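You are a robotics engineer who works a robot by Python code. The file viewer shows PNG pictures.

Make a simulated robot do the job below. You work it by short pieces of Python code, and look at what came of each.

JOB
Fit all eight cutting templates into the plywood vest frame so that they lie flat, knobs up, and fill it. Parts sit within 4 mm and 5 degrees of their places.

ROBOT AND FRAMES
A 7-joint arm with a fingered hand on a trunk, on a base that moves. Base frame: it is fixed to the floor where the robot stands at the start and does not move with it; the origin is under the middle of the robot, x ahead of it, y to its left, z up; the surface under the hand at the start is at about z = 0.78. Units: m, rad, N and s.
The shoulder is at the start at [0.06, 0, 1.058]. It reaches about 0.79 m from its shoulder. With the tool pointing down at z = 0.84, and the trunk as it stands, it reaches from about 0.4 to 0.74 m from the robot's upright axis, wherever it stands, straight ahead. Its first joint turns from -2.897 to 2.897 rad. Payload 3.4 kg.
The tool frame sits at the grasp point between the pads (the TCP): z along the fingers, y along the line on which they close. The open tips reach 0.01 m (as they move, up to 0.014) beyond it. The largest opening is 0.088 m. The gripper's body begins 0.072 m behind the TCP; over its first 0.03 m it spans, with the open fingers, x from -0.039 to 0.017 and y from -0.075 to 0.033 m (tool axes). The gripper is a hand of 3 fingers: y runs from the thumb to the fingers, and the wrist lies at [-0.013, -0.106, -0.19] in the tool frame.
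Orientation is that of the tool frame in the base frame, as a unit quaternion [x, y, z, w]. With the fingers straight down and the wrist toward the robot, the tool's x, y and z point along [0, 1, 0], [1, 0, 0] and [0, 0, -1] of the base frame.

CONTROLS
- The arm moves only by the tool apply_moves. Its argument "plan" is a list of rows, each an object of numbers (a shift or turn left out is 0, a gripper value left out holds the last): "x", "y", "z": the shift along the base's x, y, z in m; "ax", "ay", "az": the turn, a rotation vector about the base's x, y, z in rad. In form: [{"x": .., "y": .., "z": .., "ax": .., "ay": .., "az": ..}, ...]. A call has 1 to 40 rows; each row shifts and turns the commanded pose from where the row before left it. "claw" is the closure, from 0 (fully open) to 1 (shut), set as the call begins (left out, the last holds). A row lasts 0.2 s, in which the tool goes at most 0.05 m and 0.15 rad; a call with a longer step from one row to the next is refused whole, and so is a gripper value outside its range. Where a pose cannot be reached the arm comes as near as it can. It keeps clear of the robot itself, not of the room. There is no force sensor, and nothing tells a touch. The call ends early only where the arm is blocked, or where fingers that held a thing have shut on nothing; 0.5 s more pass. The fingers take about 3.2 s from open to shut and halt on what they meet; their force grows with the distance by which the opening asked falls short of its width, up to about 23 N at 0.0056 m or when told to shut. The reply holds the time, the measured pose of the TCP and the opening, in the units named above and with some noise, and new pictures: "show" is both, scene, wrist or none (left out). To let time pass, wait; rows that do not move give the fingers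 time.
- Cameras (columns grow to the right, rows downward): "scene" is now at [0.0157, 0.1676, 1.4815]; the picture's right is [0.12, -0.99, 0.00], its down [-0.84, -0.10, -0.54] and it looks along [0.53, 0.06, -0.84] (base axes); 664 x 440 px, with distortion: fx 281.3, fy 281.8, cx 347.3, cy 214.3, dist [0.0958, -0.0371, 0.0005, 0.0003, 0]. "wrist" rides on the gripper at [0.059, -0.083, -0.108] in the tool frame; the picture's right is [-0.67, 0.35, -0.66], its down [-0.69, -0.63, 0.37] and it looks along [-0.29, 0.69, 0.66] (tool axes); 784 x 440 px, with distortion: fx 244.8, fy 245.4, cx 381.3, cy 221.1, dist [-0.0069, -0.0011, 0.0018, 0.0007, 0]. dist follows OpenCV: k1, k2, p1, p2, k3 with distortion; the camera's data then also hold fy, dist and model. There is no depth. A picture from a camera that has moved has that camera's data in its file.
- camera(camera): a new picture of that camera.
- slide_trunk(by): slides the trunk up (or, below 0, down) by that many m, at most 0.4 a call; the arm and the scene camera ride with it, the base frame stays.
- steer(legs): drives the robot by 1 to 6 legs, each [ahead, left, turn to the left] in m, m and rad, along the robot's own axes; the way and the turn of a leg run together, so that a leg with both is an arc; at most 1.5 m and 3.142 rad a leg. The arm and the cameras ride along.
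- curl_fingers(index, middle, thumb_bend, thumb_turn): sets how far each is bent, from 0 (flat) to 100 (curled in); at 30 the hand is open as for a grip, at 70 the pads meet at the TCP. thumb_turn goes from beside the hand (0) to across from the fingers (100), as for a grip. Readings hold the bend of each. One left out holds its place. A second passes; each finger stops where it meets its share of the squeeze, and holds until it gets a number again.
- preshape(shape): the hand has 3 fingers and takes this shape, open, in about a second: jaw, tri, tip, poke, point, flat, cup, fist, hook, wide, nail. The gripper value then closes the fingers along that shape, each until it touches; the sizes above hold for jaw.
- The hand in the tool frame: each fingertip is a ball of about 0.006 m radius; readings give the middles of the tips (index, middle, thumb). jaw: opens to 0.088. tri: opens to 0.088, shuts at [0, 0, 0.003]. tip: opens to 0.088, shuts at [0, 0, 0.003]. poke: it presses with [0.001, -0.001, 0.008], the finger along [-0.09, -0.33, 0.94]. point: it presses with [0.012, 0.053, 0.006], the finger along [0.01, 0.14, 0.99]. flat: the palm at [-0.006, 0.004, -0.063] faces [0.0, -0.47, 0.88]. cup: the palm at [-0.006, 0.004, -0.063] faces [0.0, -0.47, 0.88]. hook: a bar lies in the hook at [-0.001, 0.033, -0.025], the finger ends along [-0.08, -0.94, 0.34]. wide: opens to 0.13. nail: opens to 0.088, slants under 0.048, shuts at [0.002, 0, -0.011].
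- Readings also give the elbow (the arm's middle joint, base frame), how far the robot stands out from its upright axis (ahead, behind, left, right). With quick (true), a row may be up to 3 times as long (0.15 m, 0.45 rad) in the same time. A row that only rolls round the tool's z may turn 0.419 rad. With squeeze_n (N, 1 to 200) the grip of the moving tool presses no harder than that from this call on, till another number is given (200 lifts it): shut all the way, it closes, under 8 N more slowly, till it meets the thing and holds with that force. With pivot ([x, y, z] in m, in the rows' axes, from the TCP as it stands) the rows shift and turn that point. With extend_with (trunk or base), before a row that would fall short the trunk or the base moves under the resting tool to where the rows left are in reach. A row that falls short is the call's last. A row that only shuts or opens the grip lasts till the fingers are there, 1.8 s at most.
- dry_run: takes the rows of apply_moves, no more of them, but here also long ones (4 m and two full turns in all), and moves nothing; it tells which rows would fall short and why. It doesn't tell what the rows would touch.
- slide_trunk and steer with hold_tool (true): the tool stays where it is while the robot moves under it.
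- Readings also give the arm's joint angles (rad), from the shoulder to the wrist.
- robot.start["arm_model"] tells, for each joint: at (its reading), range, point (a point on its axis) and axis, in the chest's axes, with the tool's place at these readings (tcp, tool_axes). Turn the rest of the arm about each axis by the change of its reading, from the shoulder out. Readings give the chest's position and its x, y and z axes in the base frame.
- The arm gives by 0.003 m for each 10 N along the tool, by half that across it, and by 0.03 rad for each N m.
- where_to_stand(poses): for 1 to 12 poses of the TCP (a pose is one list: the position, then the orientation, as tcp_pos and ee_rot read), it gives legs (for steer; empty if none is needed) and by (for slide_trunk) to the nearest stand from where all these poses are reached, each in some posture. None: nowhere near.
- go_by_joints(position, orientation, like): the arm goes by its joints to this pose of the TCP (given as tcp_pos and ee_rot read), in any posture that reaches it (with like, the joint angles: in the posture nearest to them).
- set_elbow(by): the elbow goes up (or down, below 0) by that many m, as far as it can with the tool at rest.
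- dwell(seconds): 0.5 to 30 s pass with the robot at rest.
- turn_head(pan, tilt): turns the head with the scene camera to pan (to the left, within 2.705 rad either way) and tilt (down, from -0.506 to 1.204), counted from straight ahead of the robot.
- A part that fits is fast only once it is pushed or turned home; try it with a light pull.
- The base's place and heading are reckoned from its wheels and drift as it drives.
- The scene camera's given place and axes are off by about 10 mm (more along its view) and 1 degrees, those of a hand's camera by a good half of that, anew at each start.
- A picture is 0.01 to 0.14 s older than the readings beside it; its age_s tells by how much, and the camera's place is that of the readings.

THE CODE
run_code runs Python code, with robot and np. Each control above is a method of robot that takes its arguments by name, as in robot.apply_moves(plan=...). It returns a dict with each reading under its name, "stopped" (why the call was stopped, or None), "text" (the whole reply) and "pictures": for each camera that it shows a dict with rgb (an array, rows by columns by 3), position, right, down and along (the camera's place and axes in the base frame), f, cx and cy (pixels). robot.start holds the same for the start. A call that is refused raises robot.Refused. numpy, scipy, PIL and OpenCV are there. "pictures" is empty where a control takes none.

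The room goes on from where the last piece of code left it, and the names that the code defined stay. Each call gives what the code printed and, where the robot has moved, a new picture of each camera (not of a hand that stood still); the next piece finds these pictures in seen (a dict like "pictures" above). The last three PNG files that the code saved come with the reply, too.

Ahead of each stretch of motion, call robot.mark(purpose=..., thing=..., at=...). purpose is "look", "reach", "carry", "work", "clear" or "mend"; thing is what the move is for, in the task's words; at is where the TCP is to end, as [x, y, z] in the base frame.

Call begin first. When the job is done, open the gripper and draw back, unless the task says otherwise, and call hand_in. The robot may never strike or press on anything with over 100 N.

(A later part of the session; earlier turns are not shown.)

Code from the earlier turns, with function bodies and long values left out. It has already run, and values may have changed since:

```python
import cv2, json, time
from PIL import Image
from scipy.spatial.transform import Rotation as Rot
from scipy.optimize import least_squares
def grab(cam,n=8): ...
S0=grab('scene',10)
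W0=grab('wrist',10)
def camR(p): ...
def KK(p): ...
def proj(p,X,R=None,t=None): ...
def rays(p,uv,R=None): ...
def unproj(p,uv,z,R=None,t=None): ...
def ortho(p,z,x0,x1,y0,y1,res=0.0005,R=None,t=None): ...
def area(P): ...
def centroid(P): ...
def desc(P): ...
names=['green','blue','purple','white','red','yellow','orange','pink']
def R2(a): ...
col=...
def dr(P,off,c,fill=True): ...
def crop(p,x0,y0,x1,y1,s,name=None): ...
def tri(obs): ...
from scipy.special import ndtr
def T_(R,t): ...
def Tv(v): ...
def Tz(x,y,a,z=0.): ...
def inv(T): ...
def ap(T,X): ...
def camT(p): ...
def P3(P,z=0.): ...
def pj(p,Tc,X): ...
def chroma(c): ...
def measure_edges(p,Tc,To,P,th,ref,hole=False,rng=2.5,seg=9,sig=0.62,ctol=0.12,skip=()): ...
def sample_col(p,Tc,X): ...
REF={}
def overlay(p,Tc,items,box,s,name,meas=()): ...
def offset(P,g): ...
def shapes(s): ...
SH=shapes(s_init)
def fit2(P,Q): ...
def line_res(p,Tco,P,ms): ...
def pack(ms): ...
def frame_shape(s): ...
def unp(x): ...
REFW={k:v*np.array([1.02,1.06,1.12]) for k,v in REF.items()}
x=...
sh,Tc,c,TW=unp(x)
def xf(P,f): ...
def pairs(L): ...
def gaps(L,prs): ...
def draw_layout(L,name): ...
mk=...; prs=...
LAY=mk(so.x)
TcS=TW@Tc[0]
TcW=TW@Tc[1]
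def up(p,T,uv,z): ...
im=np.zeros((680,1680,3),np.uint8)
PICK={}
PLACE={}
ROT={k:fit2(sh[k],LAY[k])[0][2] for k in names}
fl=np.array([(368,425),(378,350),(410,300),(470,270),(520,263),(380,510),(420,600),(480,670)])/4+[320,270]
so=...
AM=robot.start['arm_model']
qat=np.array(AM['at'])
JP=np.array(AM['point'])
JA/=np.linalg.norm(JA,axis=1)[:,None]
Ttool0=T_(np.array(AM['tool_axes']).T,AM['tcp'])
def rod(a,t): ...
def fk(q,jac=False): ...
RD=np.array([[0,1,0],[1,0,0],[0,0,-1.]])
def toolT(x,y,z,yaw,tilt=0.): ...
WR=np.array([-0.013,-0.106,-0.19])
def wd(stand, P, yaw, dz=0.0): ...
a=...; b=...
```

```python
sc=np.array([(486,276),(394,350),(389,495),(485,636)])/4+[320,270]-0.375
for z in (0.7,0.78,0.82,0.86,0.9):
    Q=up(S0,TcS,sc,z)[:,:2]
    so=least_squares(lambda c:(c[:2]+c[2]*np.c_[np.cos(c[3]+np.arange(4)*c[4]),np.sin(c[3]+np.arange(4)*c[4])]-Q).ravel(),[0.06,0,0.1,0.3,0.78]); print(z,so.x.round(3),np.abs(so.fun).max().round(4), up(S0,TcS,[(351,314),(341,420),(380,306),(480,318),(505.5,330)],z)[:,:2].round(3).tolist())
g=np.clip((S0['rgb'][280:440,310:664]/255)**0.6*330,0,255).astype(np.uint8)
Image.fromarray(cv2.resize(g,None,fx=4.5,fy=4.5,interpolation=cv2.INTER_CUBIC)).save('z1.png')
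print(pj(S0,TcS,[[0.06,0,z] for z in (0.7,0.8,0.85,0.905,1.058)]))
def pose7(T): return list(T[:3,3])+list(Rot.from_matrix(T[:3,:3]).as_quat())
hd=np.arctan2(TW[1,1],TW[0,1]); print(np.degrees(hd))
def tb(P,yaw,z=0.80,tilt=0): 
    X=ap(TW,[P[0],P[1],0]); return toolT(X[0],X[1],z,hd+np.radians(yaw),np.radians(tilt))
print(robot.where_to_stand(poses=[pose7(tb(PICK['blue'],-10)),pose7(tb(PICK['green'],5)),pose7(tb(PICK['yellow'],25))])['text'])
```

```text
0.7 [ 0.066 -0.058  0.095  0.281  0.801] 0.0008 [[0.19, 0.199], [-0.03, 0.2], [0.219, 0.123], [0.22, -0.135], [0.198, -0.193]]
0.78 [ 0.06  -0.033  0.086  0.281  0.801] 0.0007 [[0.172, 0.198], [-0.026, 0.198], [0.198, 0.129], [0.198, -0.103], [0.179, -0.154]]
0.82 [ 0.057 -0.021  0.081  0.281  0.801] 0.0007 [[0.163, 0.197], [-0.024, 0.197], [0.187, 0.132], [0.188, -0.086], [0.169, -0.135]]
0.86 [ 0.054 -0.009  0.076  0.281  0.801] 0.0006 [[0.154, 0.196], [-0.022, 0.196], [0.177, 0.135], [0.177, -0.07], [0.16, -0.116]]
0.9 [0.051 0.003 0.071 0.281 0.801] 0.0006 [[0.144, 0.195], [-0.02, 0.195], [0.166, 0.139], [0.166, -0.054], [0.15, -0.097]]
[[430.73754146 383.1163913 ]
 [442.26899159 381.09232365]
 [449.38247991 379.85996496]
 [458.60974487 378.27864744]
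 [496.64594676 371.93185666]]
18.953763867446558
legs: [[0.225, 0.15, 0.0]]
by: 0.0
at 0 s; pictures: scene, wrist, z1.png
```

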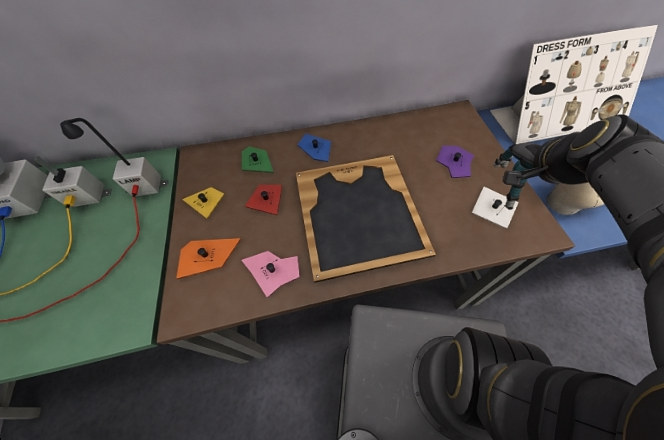

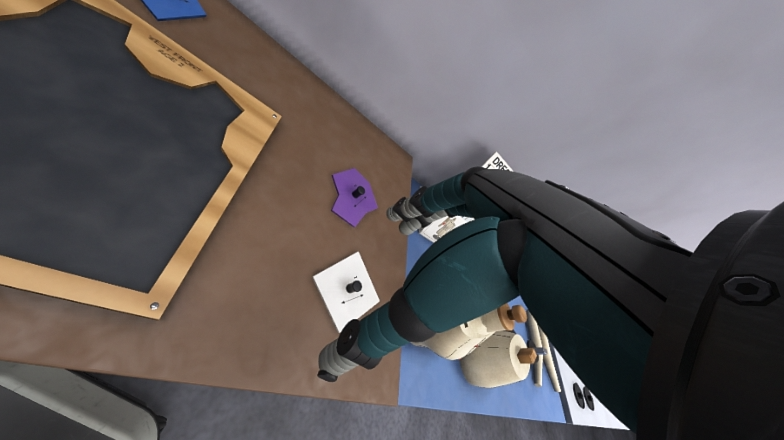

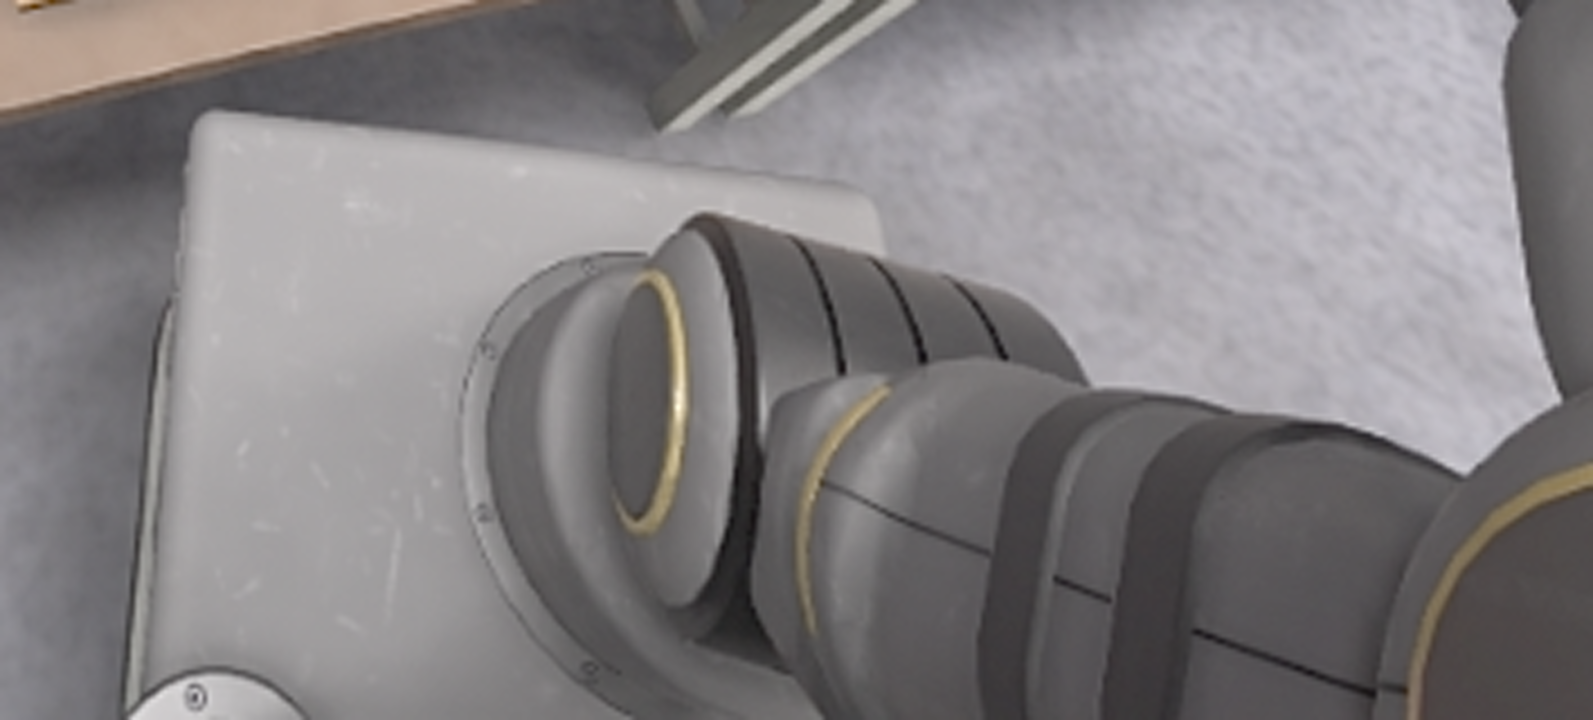

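```python
def row(Ta,Tb):
    d=Tb[:3,3]-Ta[:3,3]; r=Rot.from_matrix(Tb[:3,:3]@Ta[:3,:3].T).as_rotvec()
    return dict(x=float(d[0]),y=float(d[1]),z=float(d[2]),ax=float(r[0]),ay=float(r[1]),az=float(r[2]))
def readT(r): return T_(Rot.from_quat(r['ee_rot']).as_matrix(),r['tcp_pos'])
Tcur=readT(robot.start)
def emu(stand,P,yaw,z=0.80,tilt=0): return np.array([P[1]-stand[1],-(P[0]-stand[0]),z,np.radians(yaw),np.radians(tilt)])
def dry(ws,w0=np.array([0.3932,-0.0823,1.035,0,0]),T0=None):
    Ts=[Tcur if T0 is None else T0]
    for w in ws:
        n=int(abs(w[3]-w0[3])/2.0)+1
        Ts+=[toolT(*(w0+(w-w0)*(i+1)/n)) for i in range(n)]; w0=w
    return robot.dry_run(plan=[row(a,b) for a,b in zip(Ts,Ts[1:])])
r=dry([np.array([0.72,0,0.8,0,0])]); print({k:v for k,v in r.items()})
for xx in (0.73,0.735,0.74,0.75): print(xx,dry([np.array([xx,0,0.8,0,0])])['text'])
SR=(0.04,-0.283);SL=(-0.17,-0.283)
for nm,k,sa,sb,y,rot in [('a','purple',SR,SR,-90,209),('b','purple',SR,SL,25,-151),('c','green',SL,SL,0,3),('d','blue',SL,SL,-12,-145),('e','red',SL,SL,80,-166),('f','yellow',SL,SL,20,50),('f2','yellow',SL,SL,-30,50),('g','orange',SL,SL,30,-80),('h','pink',SL,SL,-70,72),('i','white',SL,SL,-50,-123),('j','white',SL,SL,-90,237)]:
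    print(nm,k,dry([emu(sa,PICK[k],y,0.86),emu(sa,PICK[k],y),emu(sa,PICK[k],y,0.86),emu(sb,PLACE[k],y+rot,0.86),emu(sb,PLACE[k],y+rot)])['text'])
```

```text
{'stopped': None, 'text': 'every row is in reach\nfingertips at the last pose, as now bent (base frame): [[0.771, 0.005, 0.798], [0.772, -0.009, 0.797], [0.672, 0.0, 0.799]]', 'every row is in reach': '', 'fingertips at the last pose, as now bent (base frame)': [[0.771, 0.005, 0.798], [0.772, -0.009, 0.797], [0.672, 0.0, 0.799]], 'pictures': {}}
0.73 every row is in reach
fingertips at the last pose, as now bent (base frame): [[0.781, 0.005, 0.798], [0.782, -0.009, 0.797], [0.682, 0.0, 0.799]]
0.735 every row is in reach
fingertips at the last pose, as now bent (base frame): [[0.786, 0.005, 0.798], [0.787, -0.009, 0.797], [0.687, 0.0, 0.799]]
0.74 would fall short: row 1 (row 1: the arm is stretched; short by 0.006 m and 0.0 rad; the last pose is in reach with the trunk moved by -0.05 m; with extend_with the robot looks for a place from which the rows are in reach)
fingertips at the last pose, as now bent (base frame): [[0.791, 0.005, 0.798], [0.792, -0.009, 0.797], [0.692, 0.0, 0.799]]
0.75 would fall short: row 1 (row 1: the arm is stretched; short by 0.017 m and 0.0 rad; no clear posture reaches the last pose from here; it does with the base 0.1 m ahead and 0.0 to the left; it does with the tool turned by [0.0, -0.524, 0.0] rad about the base axes; with extend_with the robot looks for a place from which the rows are in reach)
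fingertips at the last pose, as now bent (base frame): [[0.801, 0.005, 0.798], [0.802, -0.009, 0.797], [0.702, 0.0, 0.799]]
a purple every row is in reach
fingertips at the last pose, as now bent (base frame): [[0.509, 0.143, 0.798], [0.521, 0.15, 0.797], [0.561, 0.058, 0.799]]
b purple every row is in reach
fingertips at the last pose, as now bent (base frame): [[0.512, -0.15, 0.798], [0.5, -0.143, 0.797], [0.567, -0.067, 0.799]]
c green every row is in reach
fingertips at the last pose, as now bent (base frame): [[0.483, -0.064, 0.798], [0.485, -0.077, 0.797], [0.385, -0.074, 0.799]]
d blue would fall short: row 2 (row 2: the arm is stretched; short by 0.015 m and 0.0 rad; another posture of the arm reaches the last pose; with extend_with the robot looks for a place from which the rows are in reach)
fingertips at the last pose, as now bent (base frame): [[0.288, -0.273, 0.798], [0.281, -0.26, 0.797], [0.377, -0.229, 0.799]]
e red every row is in reach
fingertips at the last pose, as now bent (base frame): [[0.347, -0.115, 0.798], [0.333, -0.117, 0.797], [0.335, -0.017, 0.799]]
f yellow every row is in reach
fingertips at the last pose, as now bent (base frame): [[0.335, -0.105, 0.798], [0.348, -0.109, 0.797], [0.306, -0.2, 0.799]]
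f2 yellow every row is in reach
fingertips at the last pose, as now bent (base frame): [[0.367, -0.131, 0.798], [0.373, -0.144, 0.797], [0.276, -0.17, 0.799]]
g orange every row is in reach
fingertips at the last pose, as now bent (base frame): [[0.469, -0.302, 0.798], [0.459, -0.312, 0.797], [0.402, -0.229, 0.799]]
h pink would fall short: row 1 (row 1: joint 4 at its end (1 is at the shoulder); short by 0.165 m and 0.768 rad; another posture of the arm reaches the last pose; with extend_with the robot looks for a place from which the rows are in reach)
fingertips at the last pose, as now bent (base frame): [[0.59, -0.221, 0.798], [0.592, -0.235, 0.797], [0.491, -0.229, 0.799]]
i white every row is in reach
fingertips at the last pose, as now bent (base frame): [[0.38, -0.179, 0.798], [0.377, -0.165, 0.797], [0.478, -0.162, 0.799]]
j white every row is in reach
fingertips at the last pose, as now bent (base frame): [[0.384, -0.146, 0.798], [0.391, -0.133, 0.797], [0.47, -0.195, 0.799]]
at 0 s; pictures: scene, wrist
```

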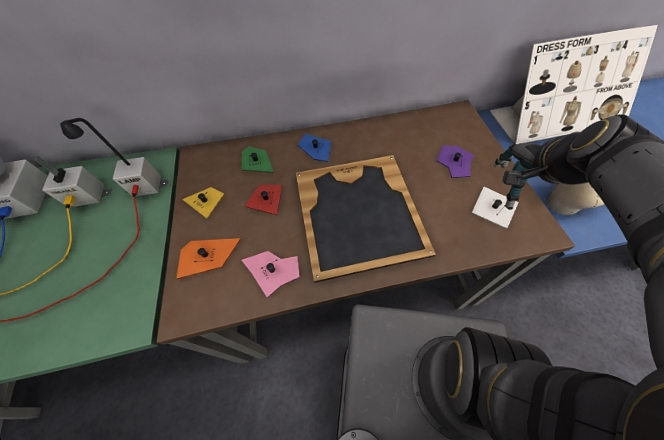

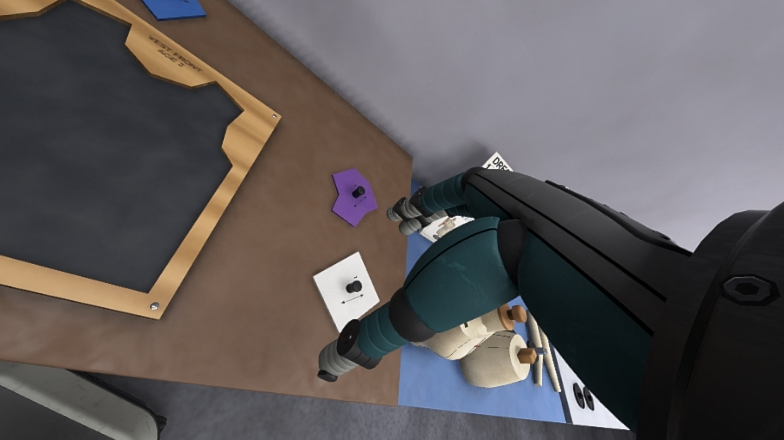

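```python
def leg_to(cur,tgt):
    th=tgt[2]-cur[2]; d=R2(-cur[2])@(np.array(tgt[:2])-cur[:2])
    V=np.eye(2) if abs(th)<1e-6 else np.array([[np.sin(th),-(1-np.cos(th))],[1-np.cos(th),np.sin(th)]])/th
    return [*map(float,np.linalg.solve(V,d)),float(th)]
tg=ap(TW,[0.04,-0.285,0]); lg=leg_to(np.array([0,0,0.]),[tg[0],tg[1],hd]); print(lg)
at=ap(Tz(tg[0],tg[1],hd),[0.393,-0.082,1.035])
robot.mark(purpose='reach',thing='purple cutting template',at=[float(a) for a in at])
r=robot.steer(legs=[lg]); print(r['text'])
R1={k:v for k,v in r.items() if k!='pictures'}
S1=grab('scene',4); W1=grab('wrist',8)
for p in (S1,W1): print(p['position'],p['position_sd'],p['along_sd'],p['r'].keys())
print(inv(readT(r))@camT(W1)); print(inv(readT(robot.start))@camT(W0))
```

```text
[0.06121712516473018, 0.011300228745362986, 0.3308055851324765]
clock: 1.5
tcp_pos: [0.4569, 0.0709, 1.0347]
ee_rot: [0.581, 0.814, 0.0, 0.001]
grip_width: 0.0878
shape: jaw
bend: [30.0, 30.0, 30.0, 97.0]
fingertips: [[0.0051, 0.049, 0.0013], [-0.0086, 0.0505, 0.003], [-0.0007, -0.0502, 0.0008]]
joint angles: [0.143, -0.335, -0.213, 2.302, 0.274, 0.574, -0.552]
elbow: [0.0595, 0.0222, 1.315]
trunk travel left (down, up): [-0.531, 0.059]
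robot x, y, heading: [0.0587, 0.0233, 0.325]
stands out: [0.458, 0.275, 0.275, 0.277]
chest position: [0.0561, 0.0219, 1.0589]
chest axes: [[0.9458, 0.3247, 0.001], [-0.3247, 0.9458, -0.0004], [-0.0011, 0.0001, 1.0]]
head pan, tilt: [0.115, 1.007]
[0.0175 0.1847 1.4816] [0. 0. 0.] [0. 0. 0.] dict_keys(['stopped', 'text', 'taken'])
[0.36   0.1006 1.142 ] [5.55111512e-17 1.38777878e-17 2.22044605e-16] [1.11022302e-16 0.00000000e+00 0.00000000e+00] dict_keys(['stopped', 'text', 'taken'])
[[-0.67068463 -0.68525206 -0.28392206  0.059404  ]
 [ 0.34801239 -0.62873893  0.69539538 -0.08186342]
 [-0.65503397  0.3675826   0.66016175 -0.10749202]
 [ 0.          0.          0.          1.        ]]
[[-0.66839844 -0.68652124 -0.28623785  0.06005165]
 [ 0.34860543 -0.62908595  0.69478423 -0.08064835]
 [-0.65705234  0.36460863  0.6598051  -0.10722935]
 [ 0.          0.          0.          1.        ]]
at 2 s; pictures: scene, wrist
```

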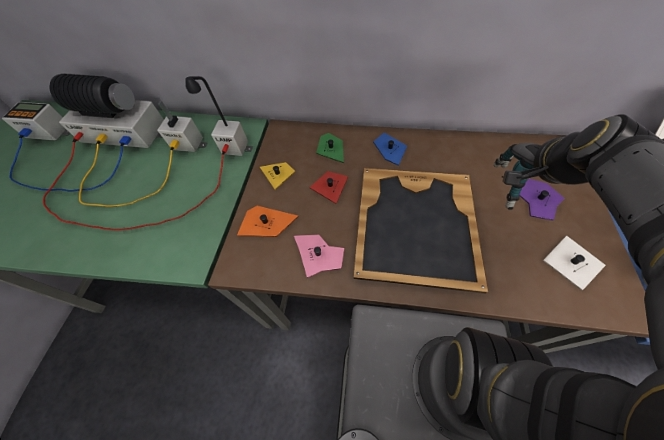

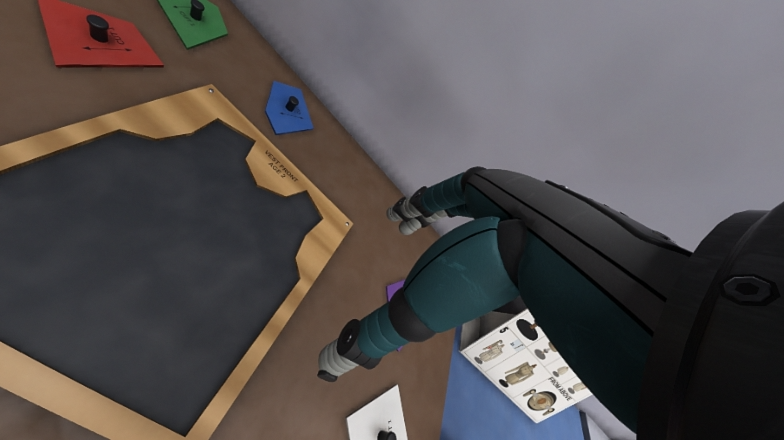

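```python
def logT(T): return np.r_[T[:3,3],Rot.from_matrix(T[:3,:3]).as_rotvec()]
print(logT(inv(inv(camT(S0))@camT(W0))@inv(camT(S1))@camT(W1))*1000)
def Tm(v):
    v=np.asarray(v)*1e-3; a=np.linalg.norm(v[3:]); return T_(rod(v[3:]/a,a) if a>1e-12 else np.eye(3),v[:3])
def LM(PR,groups,free,iters=8,verbose=False):
    idx={};n=0
    for b in free: idx[b]=n; n+=len(PR[b])
    groups=[g for g in groups if any(b in idx for b in g[0])]
    for it in range(iters):
        H=np.eye(n)*1e-6; G=np.zeros(n); cost=0
        for bl,fn,rob in groups:
            r=fn(PR); cols=[];J=[]
            for b in bl:
                if b not in idx: continue
                v=PR[b]
                for i in range(len(v)):
                    o=v[i]; v[i]=o+1e-3; J.append((fn(PR)-r)/1e-3); v[i]=o; cols.append(idx[b]+i)
            J=np.array(J).T; w=1/(1+(r/2)**2) if rob else np.ones(len(r))
            H[np.ix_(cols,cols)]+=J.T@(J*w[:,None]); G[cols]+=J.T@(w*r); cost+=(w*r*r).sum()
        d=-np.linalg.solve(H,G)
        for b in free: PR[b]+=d[idx[b]:idx[b]+len(PR[b])]
        if verbose: print(it,cost,np.abs(d).max())
        if np.abs(d).max()<0.02: break
    sd=np.sqrt(np.diag(np.linalg.inv(H)))
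    return cost,{b:sd[idx[b]:idx[b]+len(PR[b])] for b in free}
PR={'frame':x[:16].copy(),'cal_scene':x[-16:-10].copy(),'cal_wrist':x[-10:-4].copy(),'z':np.array([TW[2,3]*1000]),'zt':np.array([-2.]),'zp':np.array([0.]),'bias':np.zeros(4)}
PR['st0']=np.array([TW[0,3],TW[1,3],np.arctan2(TW[1,0],TW[0,0])])*1000; PR['st1']=PR['st0'].copy()
for k in names:
    c=centroid(LAY[k]); PR['sh_'+k]=((LAY[k]-c)*1000).ravel(); PR['tab_'+k]=fit2(LAY[k]-c,sh[k])[0]*1000
PRI={b:PR[b].copy() for b in PR}
TH=0.005
VIEWS=[]; STATE={k:'tab_'+k for k in names}; STAND='st1'
def addview(p,cam,stand=None,state=None,tag=''):
    i=len(VIEWS); PR[f'v{i}']=np.zeros(6); p.pop('all',None)
    V=dict(i=i,p=p,cam=cam,st=stand or STAND,state=dict(state or STATE),T=camT(p),M={},tag=tag); VIEWS.append(V); return V
def TWof(P,st): s=P[st]*1e-3; return Tz(s[0],s[1],s[2],P['z'][0]*1e-3)
def Tcam(P,V): return inv(TWof(P,V['st']))@V['T']@Tm(P['cal_'+V['cam']])@Tm(P[f"v{V['i']}"])
def shp(P,k): return frame_shape(P['frame'])[k] if k in('cav','outer') else P['sh_'+k].reshape(-1,2)*1e-3
def Tstate(P,s):
    v=P[s]*1e-3; return Tz(v[0],v[1],v[2],P['zt' if s.startswith('tab') else 'zp'][0]*1e-3)
HB={}
def Tco(P,V,k):
    if k in('cav','outer'): return inv(Tcam(P,V))
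    s=V['state'][k]
    if s.startswith('hand'): return HB[s]@Tm(P[s])
    return inv(Tcam(P,V))@Tstate(P,s)
def blocks(V,k):
    cb=[V['st'],'z','cal_'+V['cam'],f"v{V['i']}",'bias']
    if k in('cav','outer'): return cb+['frame']
    s=V['state'][k]
    if s.startswith('hand'): return [s,'sh_'+k,'bias']
    return cb+[s,'sh_'+k,'zt' if s.startswith('tab') else 'zp']
def objs(V): return ['cav','outer']+[k for k in names if V['state'].get(k) and not(V['cam']=='scene' and V['state'][k].startswith('hand'))]
def remeasure(V,rng=1.5,only=None):
    for k in (only or objs(V)):
        m=measure_edges(V['p'],np.eye(4),Tco(PR,V,k),shp(PR,k),TH,(REF if V['cam']=='scene' else REFW)[k],hole=k=='cav',seg=6 if V['cam']=='scene' else 8,ctol=0.15,rng=rng)
        V['M'][k]=pack(m); V['M'][k]['raw']=m
def edge_group(V,k):
    m=V['M'][k]; o=0 if V['cam']=='scene' else 2; vis=np.clip(m['w'],0,1); sg=-1 if k=='cav' else 1
    def fn(P): return (line_res(V['p'],Tco(P,V,k),shp(P,k),m)-sg*0.1*(P['bias'][o]*(1-vis)+P['bias'][o+1]*vis))/(0.2 if V['cam']=='scene' else 0.15)
    return (blocks(V,k),fn,True)
def prior(b,mu,sd): return ([b],lambda P:(P[b]-mu)/sd,False)
VSD=np.array([.5,.5,.5,1.5,1.5,1.5])
def allgroups(views):
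    g=[edge_group(V,k) for V in views for k in V['M'] if len(V['M'][k]['e'])]
    g+=[prior(f"v{V['i']}",0,VSD) for V in views]
    g+=[prior('cal_scene',0,np.array([8,8,12,12,12,12])),prior('cal_wrist',0,np.array([4,4,6,7,7,7])),prior('z',787,8),prior('zt',-2,3),prior('zp',0,2),prior('bias',0,1.5),prior('frame',PRI['frame'],3)]
    g+=[prior('sh_'+k,PRI['sh_'+k],2.5) for k in names]
    return g
def BA(iters=6):
    g=allgroups(VIEWS); free=sorted({b for x in g for b in x[0]}); return LM(PR,g,free,iters)
def locate(V,rngs=(6,3,1.5),extra=()):
    for rng in rngs:
        remeasure(V,rng); LM(PR,[edge_group(V,k) for k in V['M'] if len(V['M'][k]['e'])]+[prior(f"v{V['i']}",0,VSD*4)],[f"v{V['i']}",*extra],12)
def report(V): print(V['i'],V['cam'],V['tag'],PR[f"v{V['i']}"].round(1),' '.join(f"{k}:{len(V['M'][k]['e'])}/{np.median(np.abs(edge_group(V,k)[1](PR))):.1f}" for k in V['M'] if len(V['M'][k]['e'])))
def show(V,name='ov.png',box=None,s=2,lines=False):
    p=V['p']; overlay(p,np.eye(4),[(Tco(PR,V,k),shp(PR,k)) for k in objs(V)] if lines else [],box or (0,0,p['rgb'].shape[1],440),s,name,[a for k in V['M'] for a in V['M'][k]['raw']])
t0=time.time()
for p,c,s in[(S0,'scene','st0'),(W0,'wrist','st0'),(S1,'scene','st1'),(W1,'wrist','st1')]:
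    V=addview(p,c,s); locate(V); report(V)
for it in range(2):
    cost,sd=BA()
    for V in VIEWS: remeasure(V)
cost,sd=BA()
for V in VIEWS: report(V)
def summary(sd):
    for b in ['cal_scene','cal_wrist','z','zt','zp','bias']+[b for b in sd if b.startswith('st')]: print(b,PR[b].round(1),sd[b].round(1))
summary(sd); print(time.time()-t0); show(VIEWS[3])
```

```text
[ 0.188503    0.74229677  0.35829943  0.65602967 -0.14958688  0.22976516]
0 scene  [-0.4  0.3  1.2 -0.3  0.6 -1.2] cav:48/0.4 outer:56/0.5 green:12/0.3 blue:12/0.4 purple:12/1.8 white:18/0.7 red:16/0.3 yellow:13/0.2 orange:24/0.2 pink:23/0.4
1 wrist  [-0.   1.2  1.2  1.  -2.3  2.8] cav:63/0.3 outer:42/0.4 blue:8/6.9 purple:17/0.6 white:23/0.4
2 scene  [-3.7 -2.1  4.1 -0.9  1.2 -1.3] cav:51/0.6 outer:56/0.6 green:12/0.4 blue:14/0.5 purple:16/1.5 white:24/0.9 red:14/0.5 yellow:12/0.4 orange:21/0.4 pink:21/0.7
3 wrist  [-0.8 -5.   0.6 -2.4 -0.9  0. ] cav:78/0.7 outer:55/0.7 green:12/13.0 blue:18/7.1 purple:2/3.3 white:14/4.9 red:25/9.5
0 scene  [-0.1 -0.1 -0.2 -0.2 -0.4  0.4] cav:48/0.3 outer:56/0.3 green:12/0.2 blue:13/0.3 purple:12/0.3 white:18/0.3 red:15/0.6 yellow:13/0.1 orange:24/0.2 pink:23/0.3
1 wrist  [ 0.1  0.   0.   0.2 -0.7  0.2] cav:63/0.2 outer:42/0.2 blue:8/0.3 purple:17/0.2 white:23/0.2
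2 scene  [ 0.   0.1  0.2  0.1  0.3 -0.2] cav:51/0.4 outer:56/0.4 green:11/0.4 blue:13/0.3 purple:15/0.2 white:24/0.2 red:14/0.5 yellow:12/0.1 orange:21/0.3 pink:20/0.3
3 wrist  [-0.  -0.  -0.   0.   0.9 -0.4] cav:78/0.4 outer:55/0.2 green:14/0.1 blue:18/0.2 purple:2/0.2 white:15/0.3 red:33/0.5
cal_scene [-10.8   1.   -4.1  -4.1  -6.5  13.5] [4.1 3.8 4.8 1.3 3.4 5.1]
cal_wrist [ 2.3  1.2  2.3  4.6  3.4 -4.4] [3.5 3.6 4.8 4.  2.4 4. ]
z [784.4] [4.1]
zt [-7.6] [0.2]
zp [0.] [2.]
bias [ 0.3 -0.   1.2 -0.9] [0.3 0.5 0.5 0.6]
st0 [  313.1   149.7 -1239.2] [4.5 3.8 6. ]
st1 [  313.    144.9 -1238.6] [4.5 3.6 6. ]
6.742613077163696
at 2 s; pictures: ov.png
```

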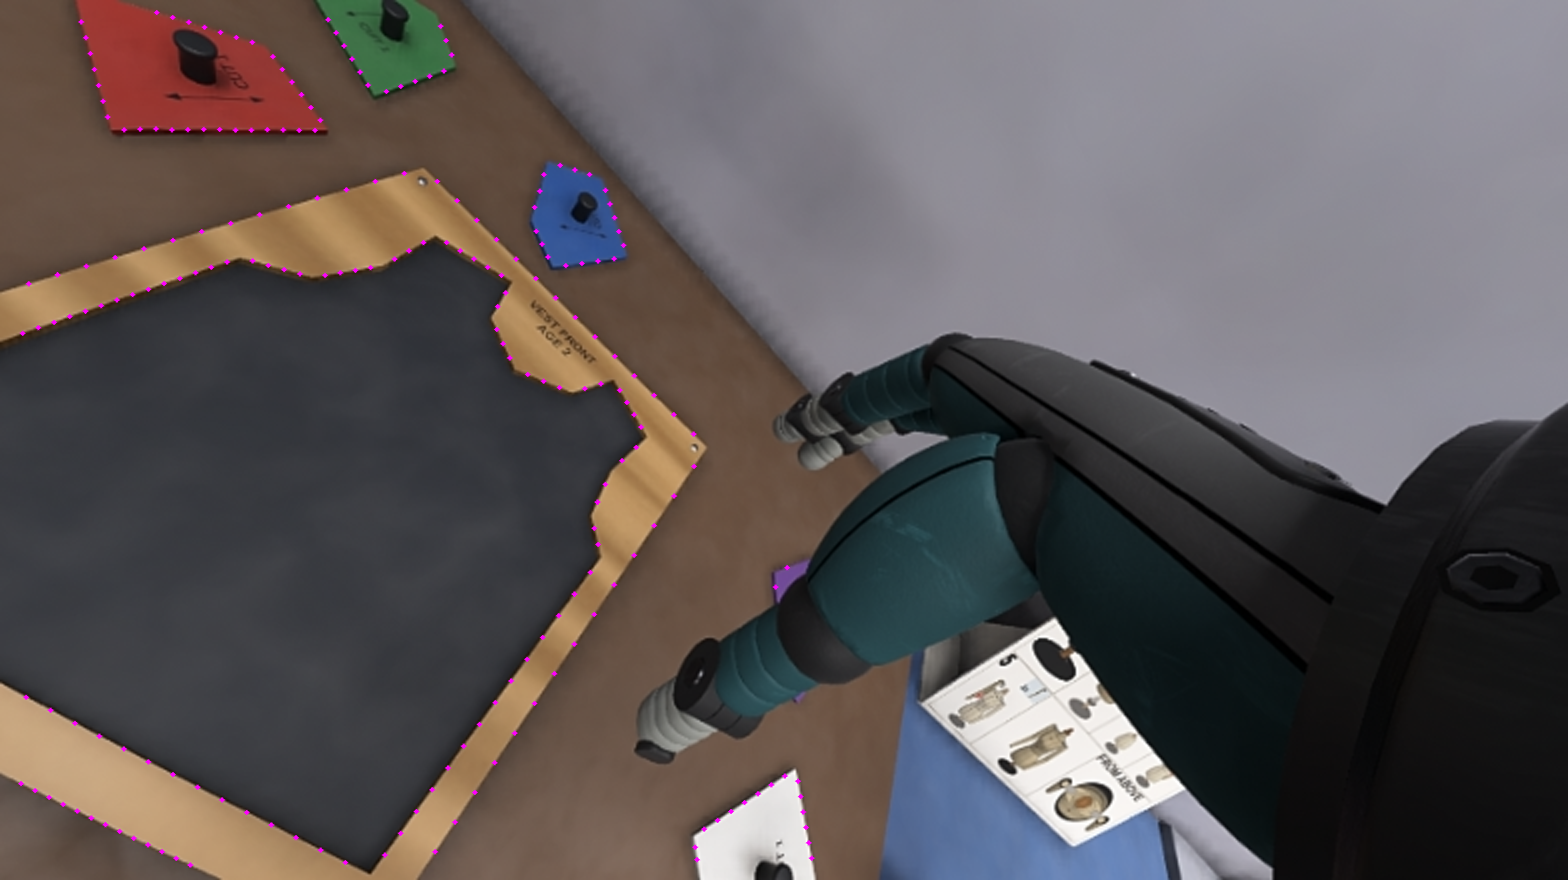

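```python
GOAL={k:np.r_[centroid(LAY[k]),0.] for k in names}
def layout(fixed={},verbose=True):
    L0={k:xf(shp(PR,k),GOAL[k]) for k in names}; L0['cav']=shp(PR,'cav'); prs=pairs(L0)
    isf=np.array([p[2]=='cav' for p in prs])
    def mk(y):
        L={k:xf(shp(PR,k),fixed.get(k,y[3*i:3*i+3]*1e-3)) for i,k in enumerate(names)}; L['cav']=L0['cav']; return L
    so=least_squares(lambda y:(gaps(mk(y),prs)-np.where(isf,y[-1],y[-2])[:,None]).ravel(),np.r_[np.concatenate([GOAL[k] for k in names])*1000,0,0])
    if verbose:
        print('gap piece, frame',so.x[-2:].round(2),'rms',np.sqrt(np.mean(so.fun**2)).round(2))
        print('; '.join(f'{p[0]}{p[1]}-{p[2]}{p[3]} {g[0]:.1f},{g[1]:.1f}' for p,g in zip(prs,gaps(mk(so.x),prs))))
    return {k:so.x[3*i:3*i+3]*1e-3 for i,k in enumerate(names)},mk(so.x),prs
GOAL,L,PRS=layout()
def knob_sd(p,T,kn,pix):
    kx,ky,r1,r2,h,hh=np.asarray(kn)*1e-3; a=np.linspace(0,2*np.pi,48,endpoint=False); C=np.c_[np.cos(a),np.sin(a)]; out=[]
    for r,z0,z1 in((r1,0,h-hh),(r2,h-hh,h)):
        uv=pj(p,np.eye(4),ap(T,np.vstack([P3(C*r+[kx,ky],z0),P3(C*r+[kx,ky],z1)])))
        out.append((pix@C.T-(uv@C.T).max(0)).max(1))
    return np.minimum(*out)
def knob_obs(V,k,kn):
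    p=V['p'];T=Tco(PR,V,k); c=pj(p,np.eye(4),ap(T,[kn[0]*1e-3,kn[1]*1e-3,0.014]))
    if not(8<c[0]<p['rgb'].shape[1]-8 and 8<c[1]<432): return None
    xs,ys=np.meshgrid(np.arange(max(0,int(c[0])-60),min(int(c[0])+60,p['rgb'].shape[1])),np.arange(max(0,int(c[1])-60),min(440,int(c[1])+60))); pix=np.c_[xs.ravel(),ys.ravel()]
    d=knob_sd(p,T,kn,pix); ch=int(np.argmax(REF[k])); I=p['rgb'][pix[:,1],pix[:,0],ch]
    bg=np.median(I[(d>1.5)&(d<3.5)]); fg=40; sel=abs(d)<3.5
    return p,T,pix[sel],np.clip((I[sel]-fg)/(bg-fg),0,1)
def knob_fit(lst,k0):
    kn=np.array(k0,float)
    for it in range(3):
        ob=[o for o in (knob_obs(V,k,kn) for V,k in lst) if o]
        so=least_squares(lambda q:np.concatenate([ndtr(knob_sd(p,T,q,pix)/0.65)-al for p,T,pix,al in ob]+[(q[2:]-k0[2:])*0.15]),kn,loss='soft_l1',f_scale=0.2); kn=so.x
    return kn
for k,vs in [('red',[0,2,3]),('blue',[0,2,3]),('green',[0,2,3]),('white',[0,1,2]),('purple',[0,1,2]),('pink',[0,2]),('orange',[0,2]),('yellow',[0,2])]:
    print(k,knob_fit([(VIEWS[i],k) for i in vs],np.array([0,0,9,10,28,4.])).round(1),(centroid(shp(PR,k))*1000).round(1))
crop(W1,50,0,240,80,8,'z1.png')
```

```text
gap piece, frame [1.17 0.71] rms 0.45
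green0-cav14 0.5,0.8; green1-red0 1.4,1.4; green2-white1 1.1,1.5; green3-purple5 1.7,0.5; green4-cav13 0.6,1.3; blue0-orange2 1.5,0.9; blue1-white2 1.0,1.4; blue2-yellow1 1.1,0.5; blue3-cav0 0.8,0.9; blue4-cav1 0.2,0.6; purple0-cav8 0.4,0.9; purple1-cav9 0.5,1.0; purple2-cav10 0.8,0.1; purple3-cav11 0.9,0.9; purple4-cav12 1.6,-0.4; purple6-white0 0.6,1.1; purple7-pink6 1.1,1.4; white0-pink0 0.1,3.0; white2-yellow2 0.7,1.7; white3-orange1 1.5,1.2; red1-cav14 0.5,0.4; red2-cav0 1.0,1.1; red3-yellow3 0.8,0.8; yellow0-cav0 0.5,0.5; orange0-pink0 1.7,0.6; orange3-cav1 0.8,0.9; orange4-cav2 0.5,1.1; pink1-cav3 0.6,0.8; pink2-cav4 0.2,1.0; pink3-cav5 0.6,1.4; pink4-cav6 0.5,0.6; pink5-cav7 0.7,1.0
red [ 0.1 -0.2  8.3  9.5 20.3 -3.2] [-0.1  0.1]
blue [ 1.  -0.7  8.5  9.3 23.2  4.4] [ 0.2 -0.3]
green [ 0.   0.4  8.5  9.4 23.7  4.1] [ 0.4 -0.3]
white [ 0.3  0.3  7.8  9.1 24.1  3.7] [-0.  0.]
purple [ 0.5 -0.7  8.6  9.3 23.   4.3] [-0.1 -0. ]
pink [-0.  -0.3  7.8  9.2 24.1  4.1] [ 0.  -0.2]
orange [ 0.2  0.   7.9  9.2 23.7  4.1] [-0.1 -0. ]
yellow [-0.5  0.   7.8  9.1 23.4  3.8] [ 0.  -0.1]
at 2 s; pictures: z1.png
```

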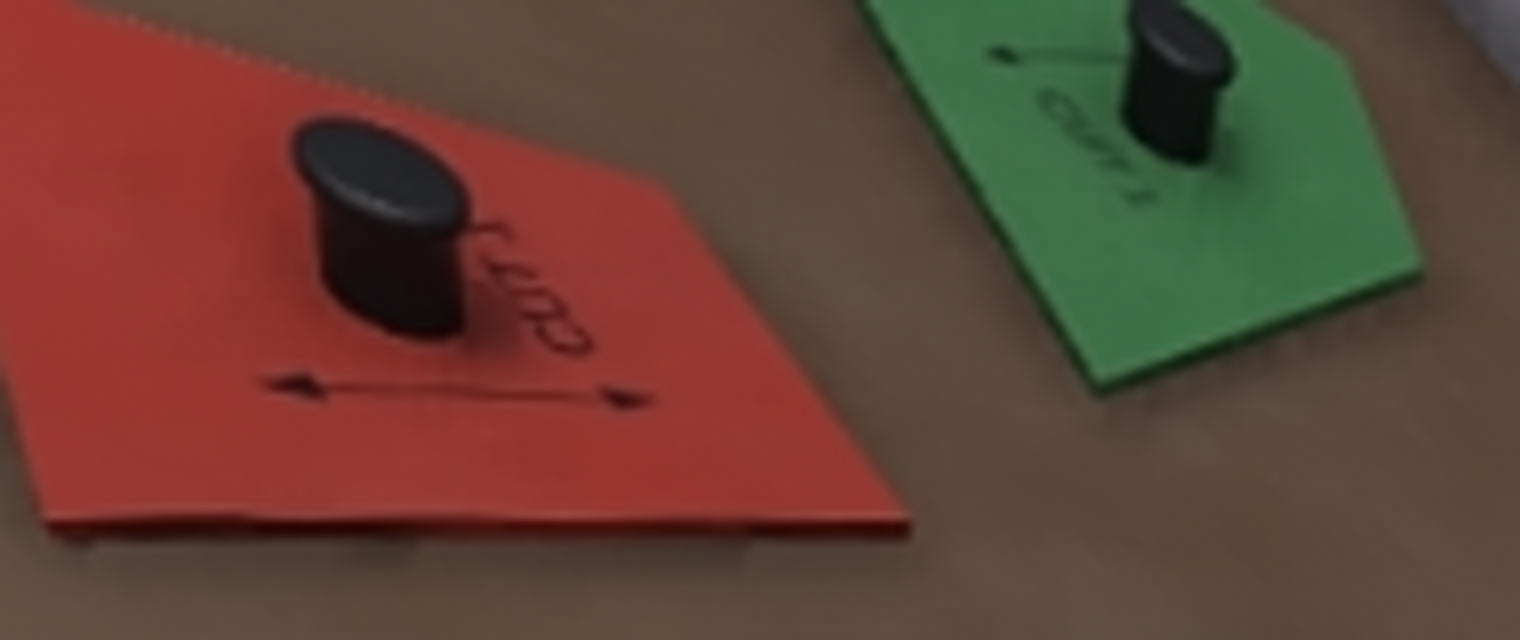

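```python
from scipy.ndimage import gaussian_filter1d
def wT(w): return T_(rod([0,0,1],w[3])@Rot.from_rotvec([w[4],w[5],0]).as_matrix()@RD,w[:3])
def Tw(T,near=0.):
    R=T[:3,:3]@RD.T; q=Rot.from_matrix(R).as_quat(); yaw=2*np.arctan2(q[2],q[3]); yaw=near+(yaw-near+np.pi)%(2*np.pi)-np.pi
    rv=Rot.from_matrix(rod([0,0,1],-yaw)@R).as_rotvec(); return np.r_[T[:3,3],yaw,rv[:2]]
MOUNTS=[inv(readT(robot.start))@camT(W0),inv(readT(R1))@camT(W1)]
def mount():
    t=np.mean([m[:3,3] for m in MOUNTS],0); n=np.array([0.059,-0.083,-0.108])
    return T_(Rot.from_matrix([m[:3,:3] for m in MOUNTS]).mean().as_matrix(),np.clip(t,n-0.0004,n+0.0004))
def toolof(p): return camT(p)@inv(mount())
def path(w0,ws,v=0.045,om=0.14,blend=0.3,nmin=1):
    pts=[np.array(w0,float)]+[np.array(w,float) for w in ws]; D=[pts[0][None]]
    vs=v if np.ndim(v) else [v]*len(ws)
    for a,b,vv in zip(pts,pts[1:],vs):
        n=max(np.linalg.norm(b[:3]-a[:3])/vv,np.linalg.norm(b[3:]-a[3:])/om); m=max(2,int(np.ceil(n*50))); D.append(np.linspace(a,b,m+1)[1:])
    D=np.vstack(D)
    if len(D)>100:
        pad=int(blend*50*2); D=np.vstack([np.repeat(D[:1],pad,0),D,np.repeat(D[-1:],pad,0)]); D=gaussian_filter1d(D,blend*50,axis=0,mode='nearest',truncate=2.0)
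    n=max(nmin,int(np.ceil((len(D)-1)/50))); out=[D[int(round(i*(len(D)-1)/n))] for i in range(1,n+1)]; out[-1]=pts[-1]
    return out
def rows(w0,wl):
    Ts=[wT(w0)]+[wT(w) for w in wl]; return [row(a,b) for a,b in zip(Ts,Ts[1:])]
CMD=Tw(toolof(W1)); print(CMD); LOG=[]
def go(ws,claw=None,squeeze=None,check=True,hold=0,**kw):
    global CMD,LAST
    wl=path(CMD,ws,**kw) if len(ws) else [CMD]
    wl=wl+[wl[-1]]*hold; pl=rows(CMD,wl)
    if check and len(ws):
        t=robot.dry_run(plan=pl)['text']
        if not t.startswith('every row'): raise RuntimeError(t)
    a={}
    if claw is not None: a['claw']=claw
    if squeeze is not None: a['squeeze_n']=squeeze
    r=robot.apply_moves(plan=pl,show='wrist',**a); CMD=np.array(wl[-1]); LAST=r
    p=r['pictures']['wrist']; MOUNTS.append(inv(readT(r))@camT(p)); m=Tw(toolof(p),CMD[3])
    LOG.append((CMD.copy(),camT(p),{k:v for k,v in r.items() if k!='pictures'}))
    print(f"rows {len(pl)} t={r['clock']} stopped={r['stopped']} grip={r['grip_width']} meas-cmd",((m-CMD)*1000).round(1),'q',r['joint angles'],'trunk',r['trunk travel left (down, up)'][1])
    if r['stopped']: print(r['text'])
    return r
def mark(purpose,k,w): robot.mark(purpose=purpose,thing=f'{k} cutting template',at=[float(a) for a in w[:3]])
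def HD(): return PR[STAND][2]*1e-3+np.pi/2
def knob_base(k): return (TWof(PR,STAND)@Tstate(PR,STATE[k])@np.r_[centroid(shp(PR,k)),0,1])[:3]
K=knob_base('purple'); print(K)
w=np.r_[K+[0,0,0.062],HD()-np.radians(90),0,0]
mark('reach','purple',np.r_[K+[0,0,0.014]])
r=go([w],claw=0.52,blend=0.5); print(r['text'])
Wp=grab('wrist',8); Sp=grab('scene',3)
```

```text
[ 4.57581505e-01  7.13375517e-02  1.03452703e+00  3.31003765e-01
  1.18680310e-04 -1.62153593e-03]
[ 0.70022925 -0.10236396  0.77678794]
rows 14 t=5.7 stopped=None grip=0.0415 meas-cmd [ 0.6  1.7  1.8 -3.1 -2.4 -1.4] q [0.257, 1.148, -0.33, 0.915, -0.393, 0.892, 1.428] trunk 0.059
clock: 5.7
tcp_pos: [0.701, -0.1009, 0.8402]
ee_rot: [0.986, 0.164, -0.001, 0.001]
grip_width: 0.0415
shape: jaw
bend: [51.0, 50.0, 50.0, 100.0]
fingertips: [[0.0052, 0.0271, 0.0029], [-0.0091, 0.0272, 0.0036], [-0.0002, -0.0276, 0.0015]]
joint angles: [0.257, 1.148, -0.33, 0.915, -0.393, 0.892, 1.428]
elbow: [0.3633, 0.0477, 1.1353]
joints allow a turn about the tool's z of: [0.175, -1.92]
trunk travel left (down, up): [-0.531, 0.059]
robot x, y, heading: [0.0586, 0.0233, 0.325]
stands out: [0.647, 0.275, 0.275, 0.379]
chest position: [0.0583, 0.0208, 1.0579]
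chest axes: [[0.9461, 0.324, -0.0001], [-0.324, 0.9461, -0.0001], [0.0001, 0.0002, 1.0]]
head pan, tilt: [0.115, 1.007]
at 6 s; pictures: scene, wrist
```

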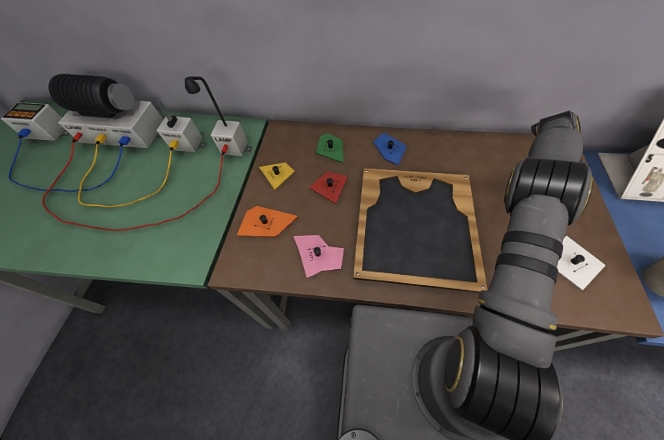

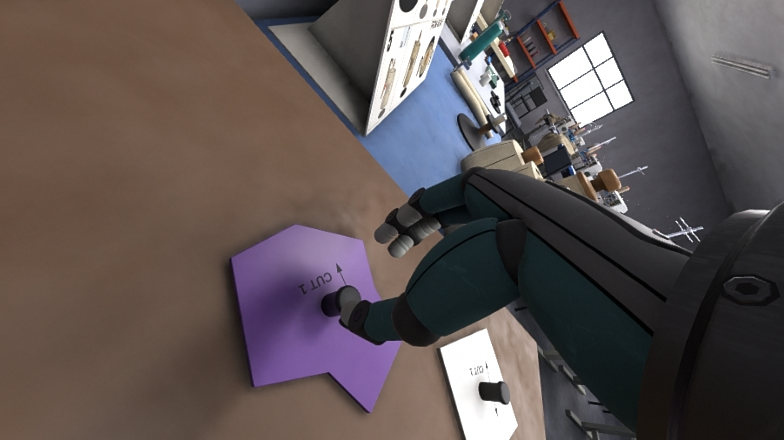

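```python
V=addview(Wp,'wrist',tag='hover purple'); locate(V,(12,8,4,2,1.5)); report(V)
V2=addview(Sp,'scene',tag='hover purple'); V2['state']['purple']=None; locate(V2,(2,1.5)); report(V2)
cost,sd=BA(); remeasure(V); cost,sd=BA(); summary(sd)
for v in VIEWS: report(v)
def tips_overlay(p,tips,box,s,cal=None):
    x0,y0,x1,y1=box; im=crop(p,*box,s).copy(); Tct=mount()@Tm(PR['cal_wrist'] if cal is None else cal)
    for t in tips:
        c=ap(inv(Tct),t); a=np.cross(c,[0,1,0]); a/=np.linalg.norm(a); b=np.cross(c,a); b/=np.linalg.norm(b)
        an=np.linspace(0,2*np.pi,24); uv=pj(p,np.eye(4),c+0.006*(np.outer(np.cos(an),a)+np.outer(np.sin(an),b)))
        for q in (uv-[x0,y0]+.5)*s-.5: cv2.circle(im,tuple(int(round(v)) for v in q),1,(255,255,0),-1)
    return im
Image.fromarray(np.hstack([tips_overlay(Wp,LAST['fingertips'],(300,190,440,390),5),tips_overlay(W1,R1['fingertips'],(300,190,440,390),5)])).save('z1.png')
show(V,box=(200,200,540,440),s=4)
```

```text
4 wrist hover purple [-7.8 -8.9  7.1  6.  -2.6  3.8] purple:54/1.0 white:26/0.4
5 scene hover purple [ 0.   0.3  0.2  0.3  0.5 -0.1] cav:51/0.3 outer:54/0.3 green:11/0.2 blue:13/0.3 white:16/0.2 red:14/0.5 yellow:12/0.3 orange:21/0.2 pink:20/0.2
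cal_scene [-12.4   0.5   1.1  -3.   -7.5  12.6] [2.1 2.9 3.9 1.1 3.  4.6]
cal_wrist [-1.8 -1.9  0.4  6.5  2.1 -3.6] [2.5 1.7 2.8 3.6 2.2 3.6]
z [790.3] [3.8]
zt [-7.2] [0.2]
zp [0.] [2.]
bias [ 0.2 -0.1  0.8 -0.8] [0.3 0.4 0.4 0.5]
st0 [  312.6   153.  -1238. ] [2.4 1.2 5.4]
st1 [  311.5   149.4 -1237.4] [1.7 1.3 5.4]
0 scene  [-0.  -0.2 -0.2 -0.3 -0.7  0.5] cav:48/0.3 outer:56/0.3 green:12/0.2 blue:13/0.3 purple:12/0.4 white:18/0.3 red:15/0.6 yellow:13/0.1 orange:24/0.2 pink:23/0.4
1 wrist  [ 0.4 -0.2 -0.4  0.6  0.8 -0.3] cav:63/0.2 outer:42/0.2 blue:8/0.3 purple:17/0.3 white:23/0.2
2 scene  [-0.1  0.1  0.1  0.1  0.3 -0.2] cav:51/0.4 outer:56/0.3 green:11/0.2 blue:13/0.3 purple:15/0.3 white:24/0.2 red:14/0.5 yellow:12/0.2 orange:21/0.2 pink:20/0.2
3 wrist  [ 0.7 -0.5 -0.7 -0.2  2.2 -1.1] cav:78/0.4 outer:55/0.3 green:14/0.1 blue:18/0.2 purple:2/1.0 white:15/0.2 red:33/0.4
4 wrist hover purple [-1.2  0.6  1.2 -0.1 -2.9  1.2] purple:54/0.2 white:26/0.3
5 scene hover purple [ 0.   0.1  0.1  0.1  0.3 -0.1] cav:51/0.3 outer:54/0.3 green:11/0.2 blue:13/0.3 white:16/0.2 red:14/0.5 yellow:12/0.2 orange:21/0.2 pink:20/0.2
at 6 s; pictures: z1.png, ov.png
```

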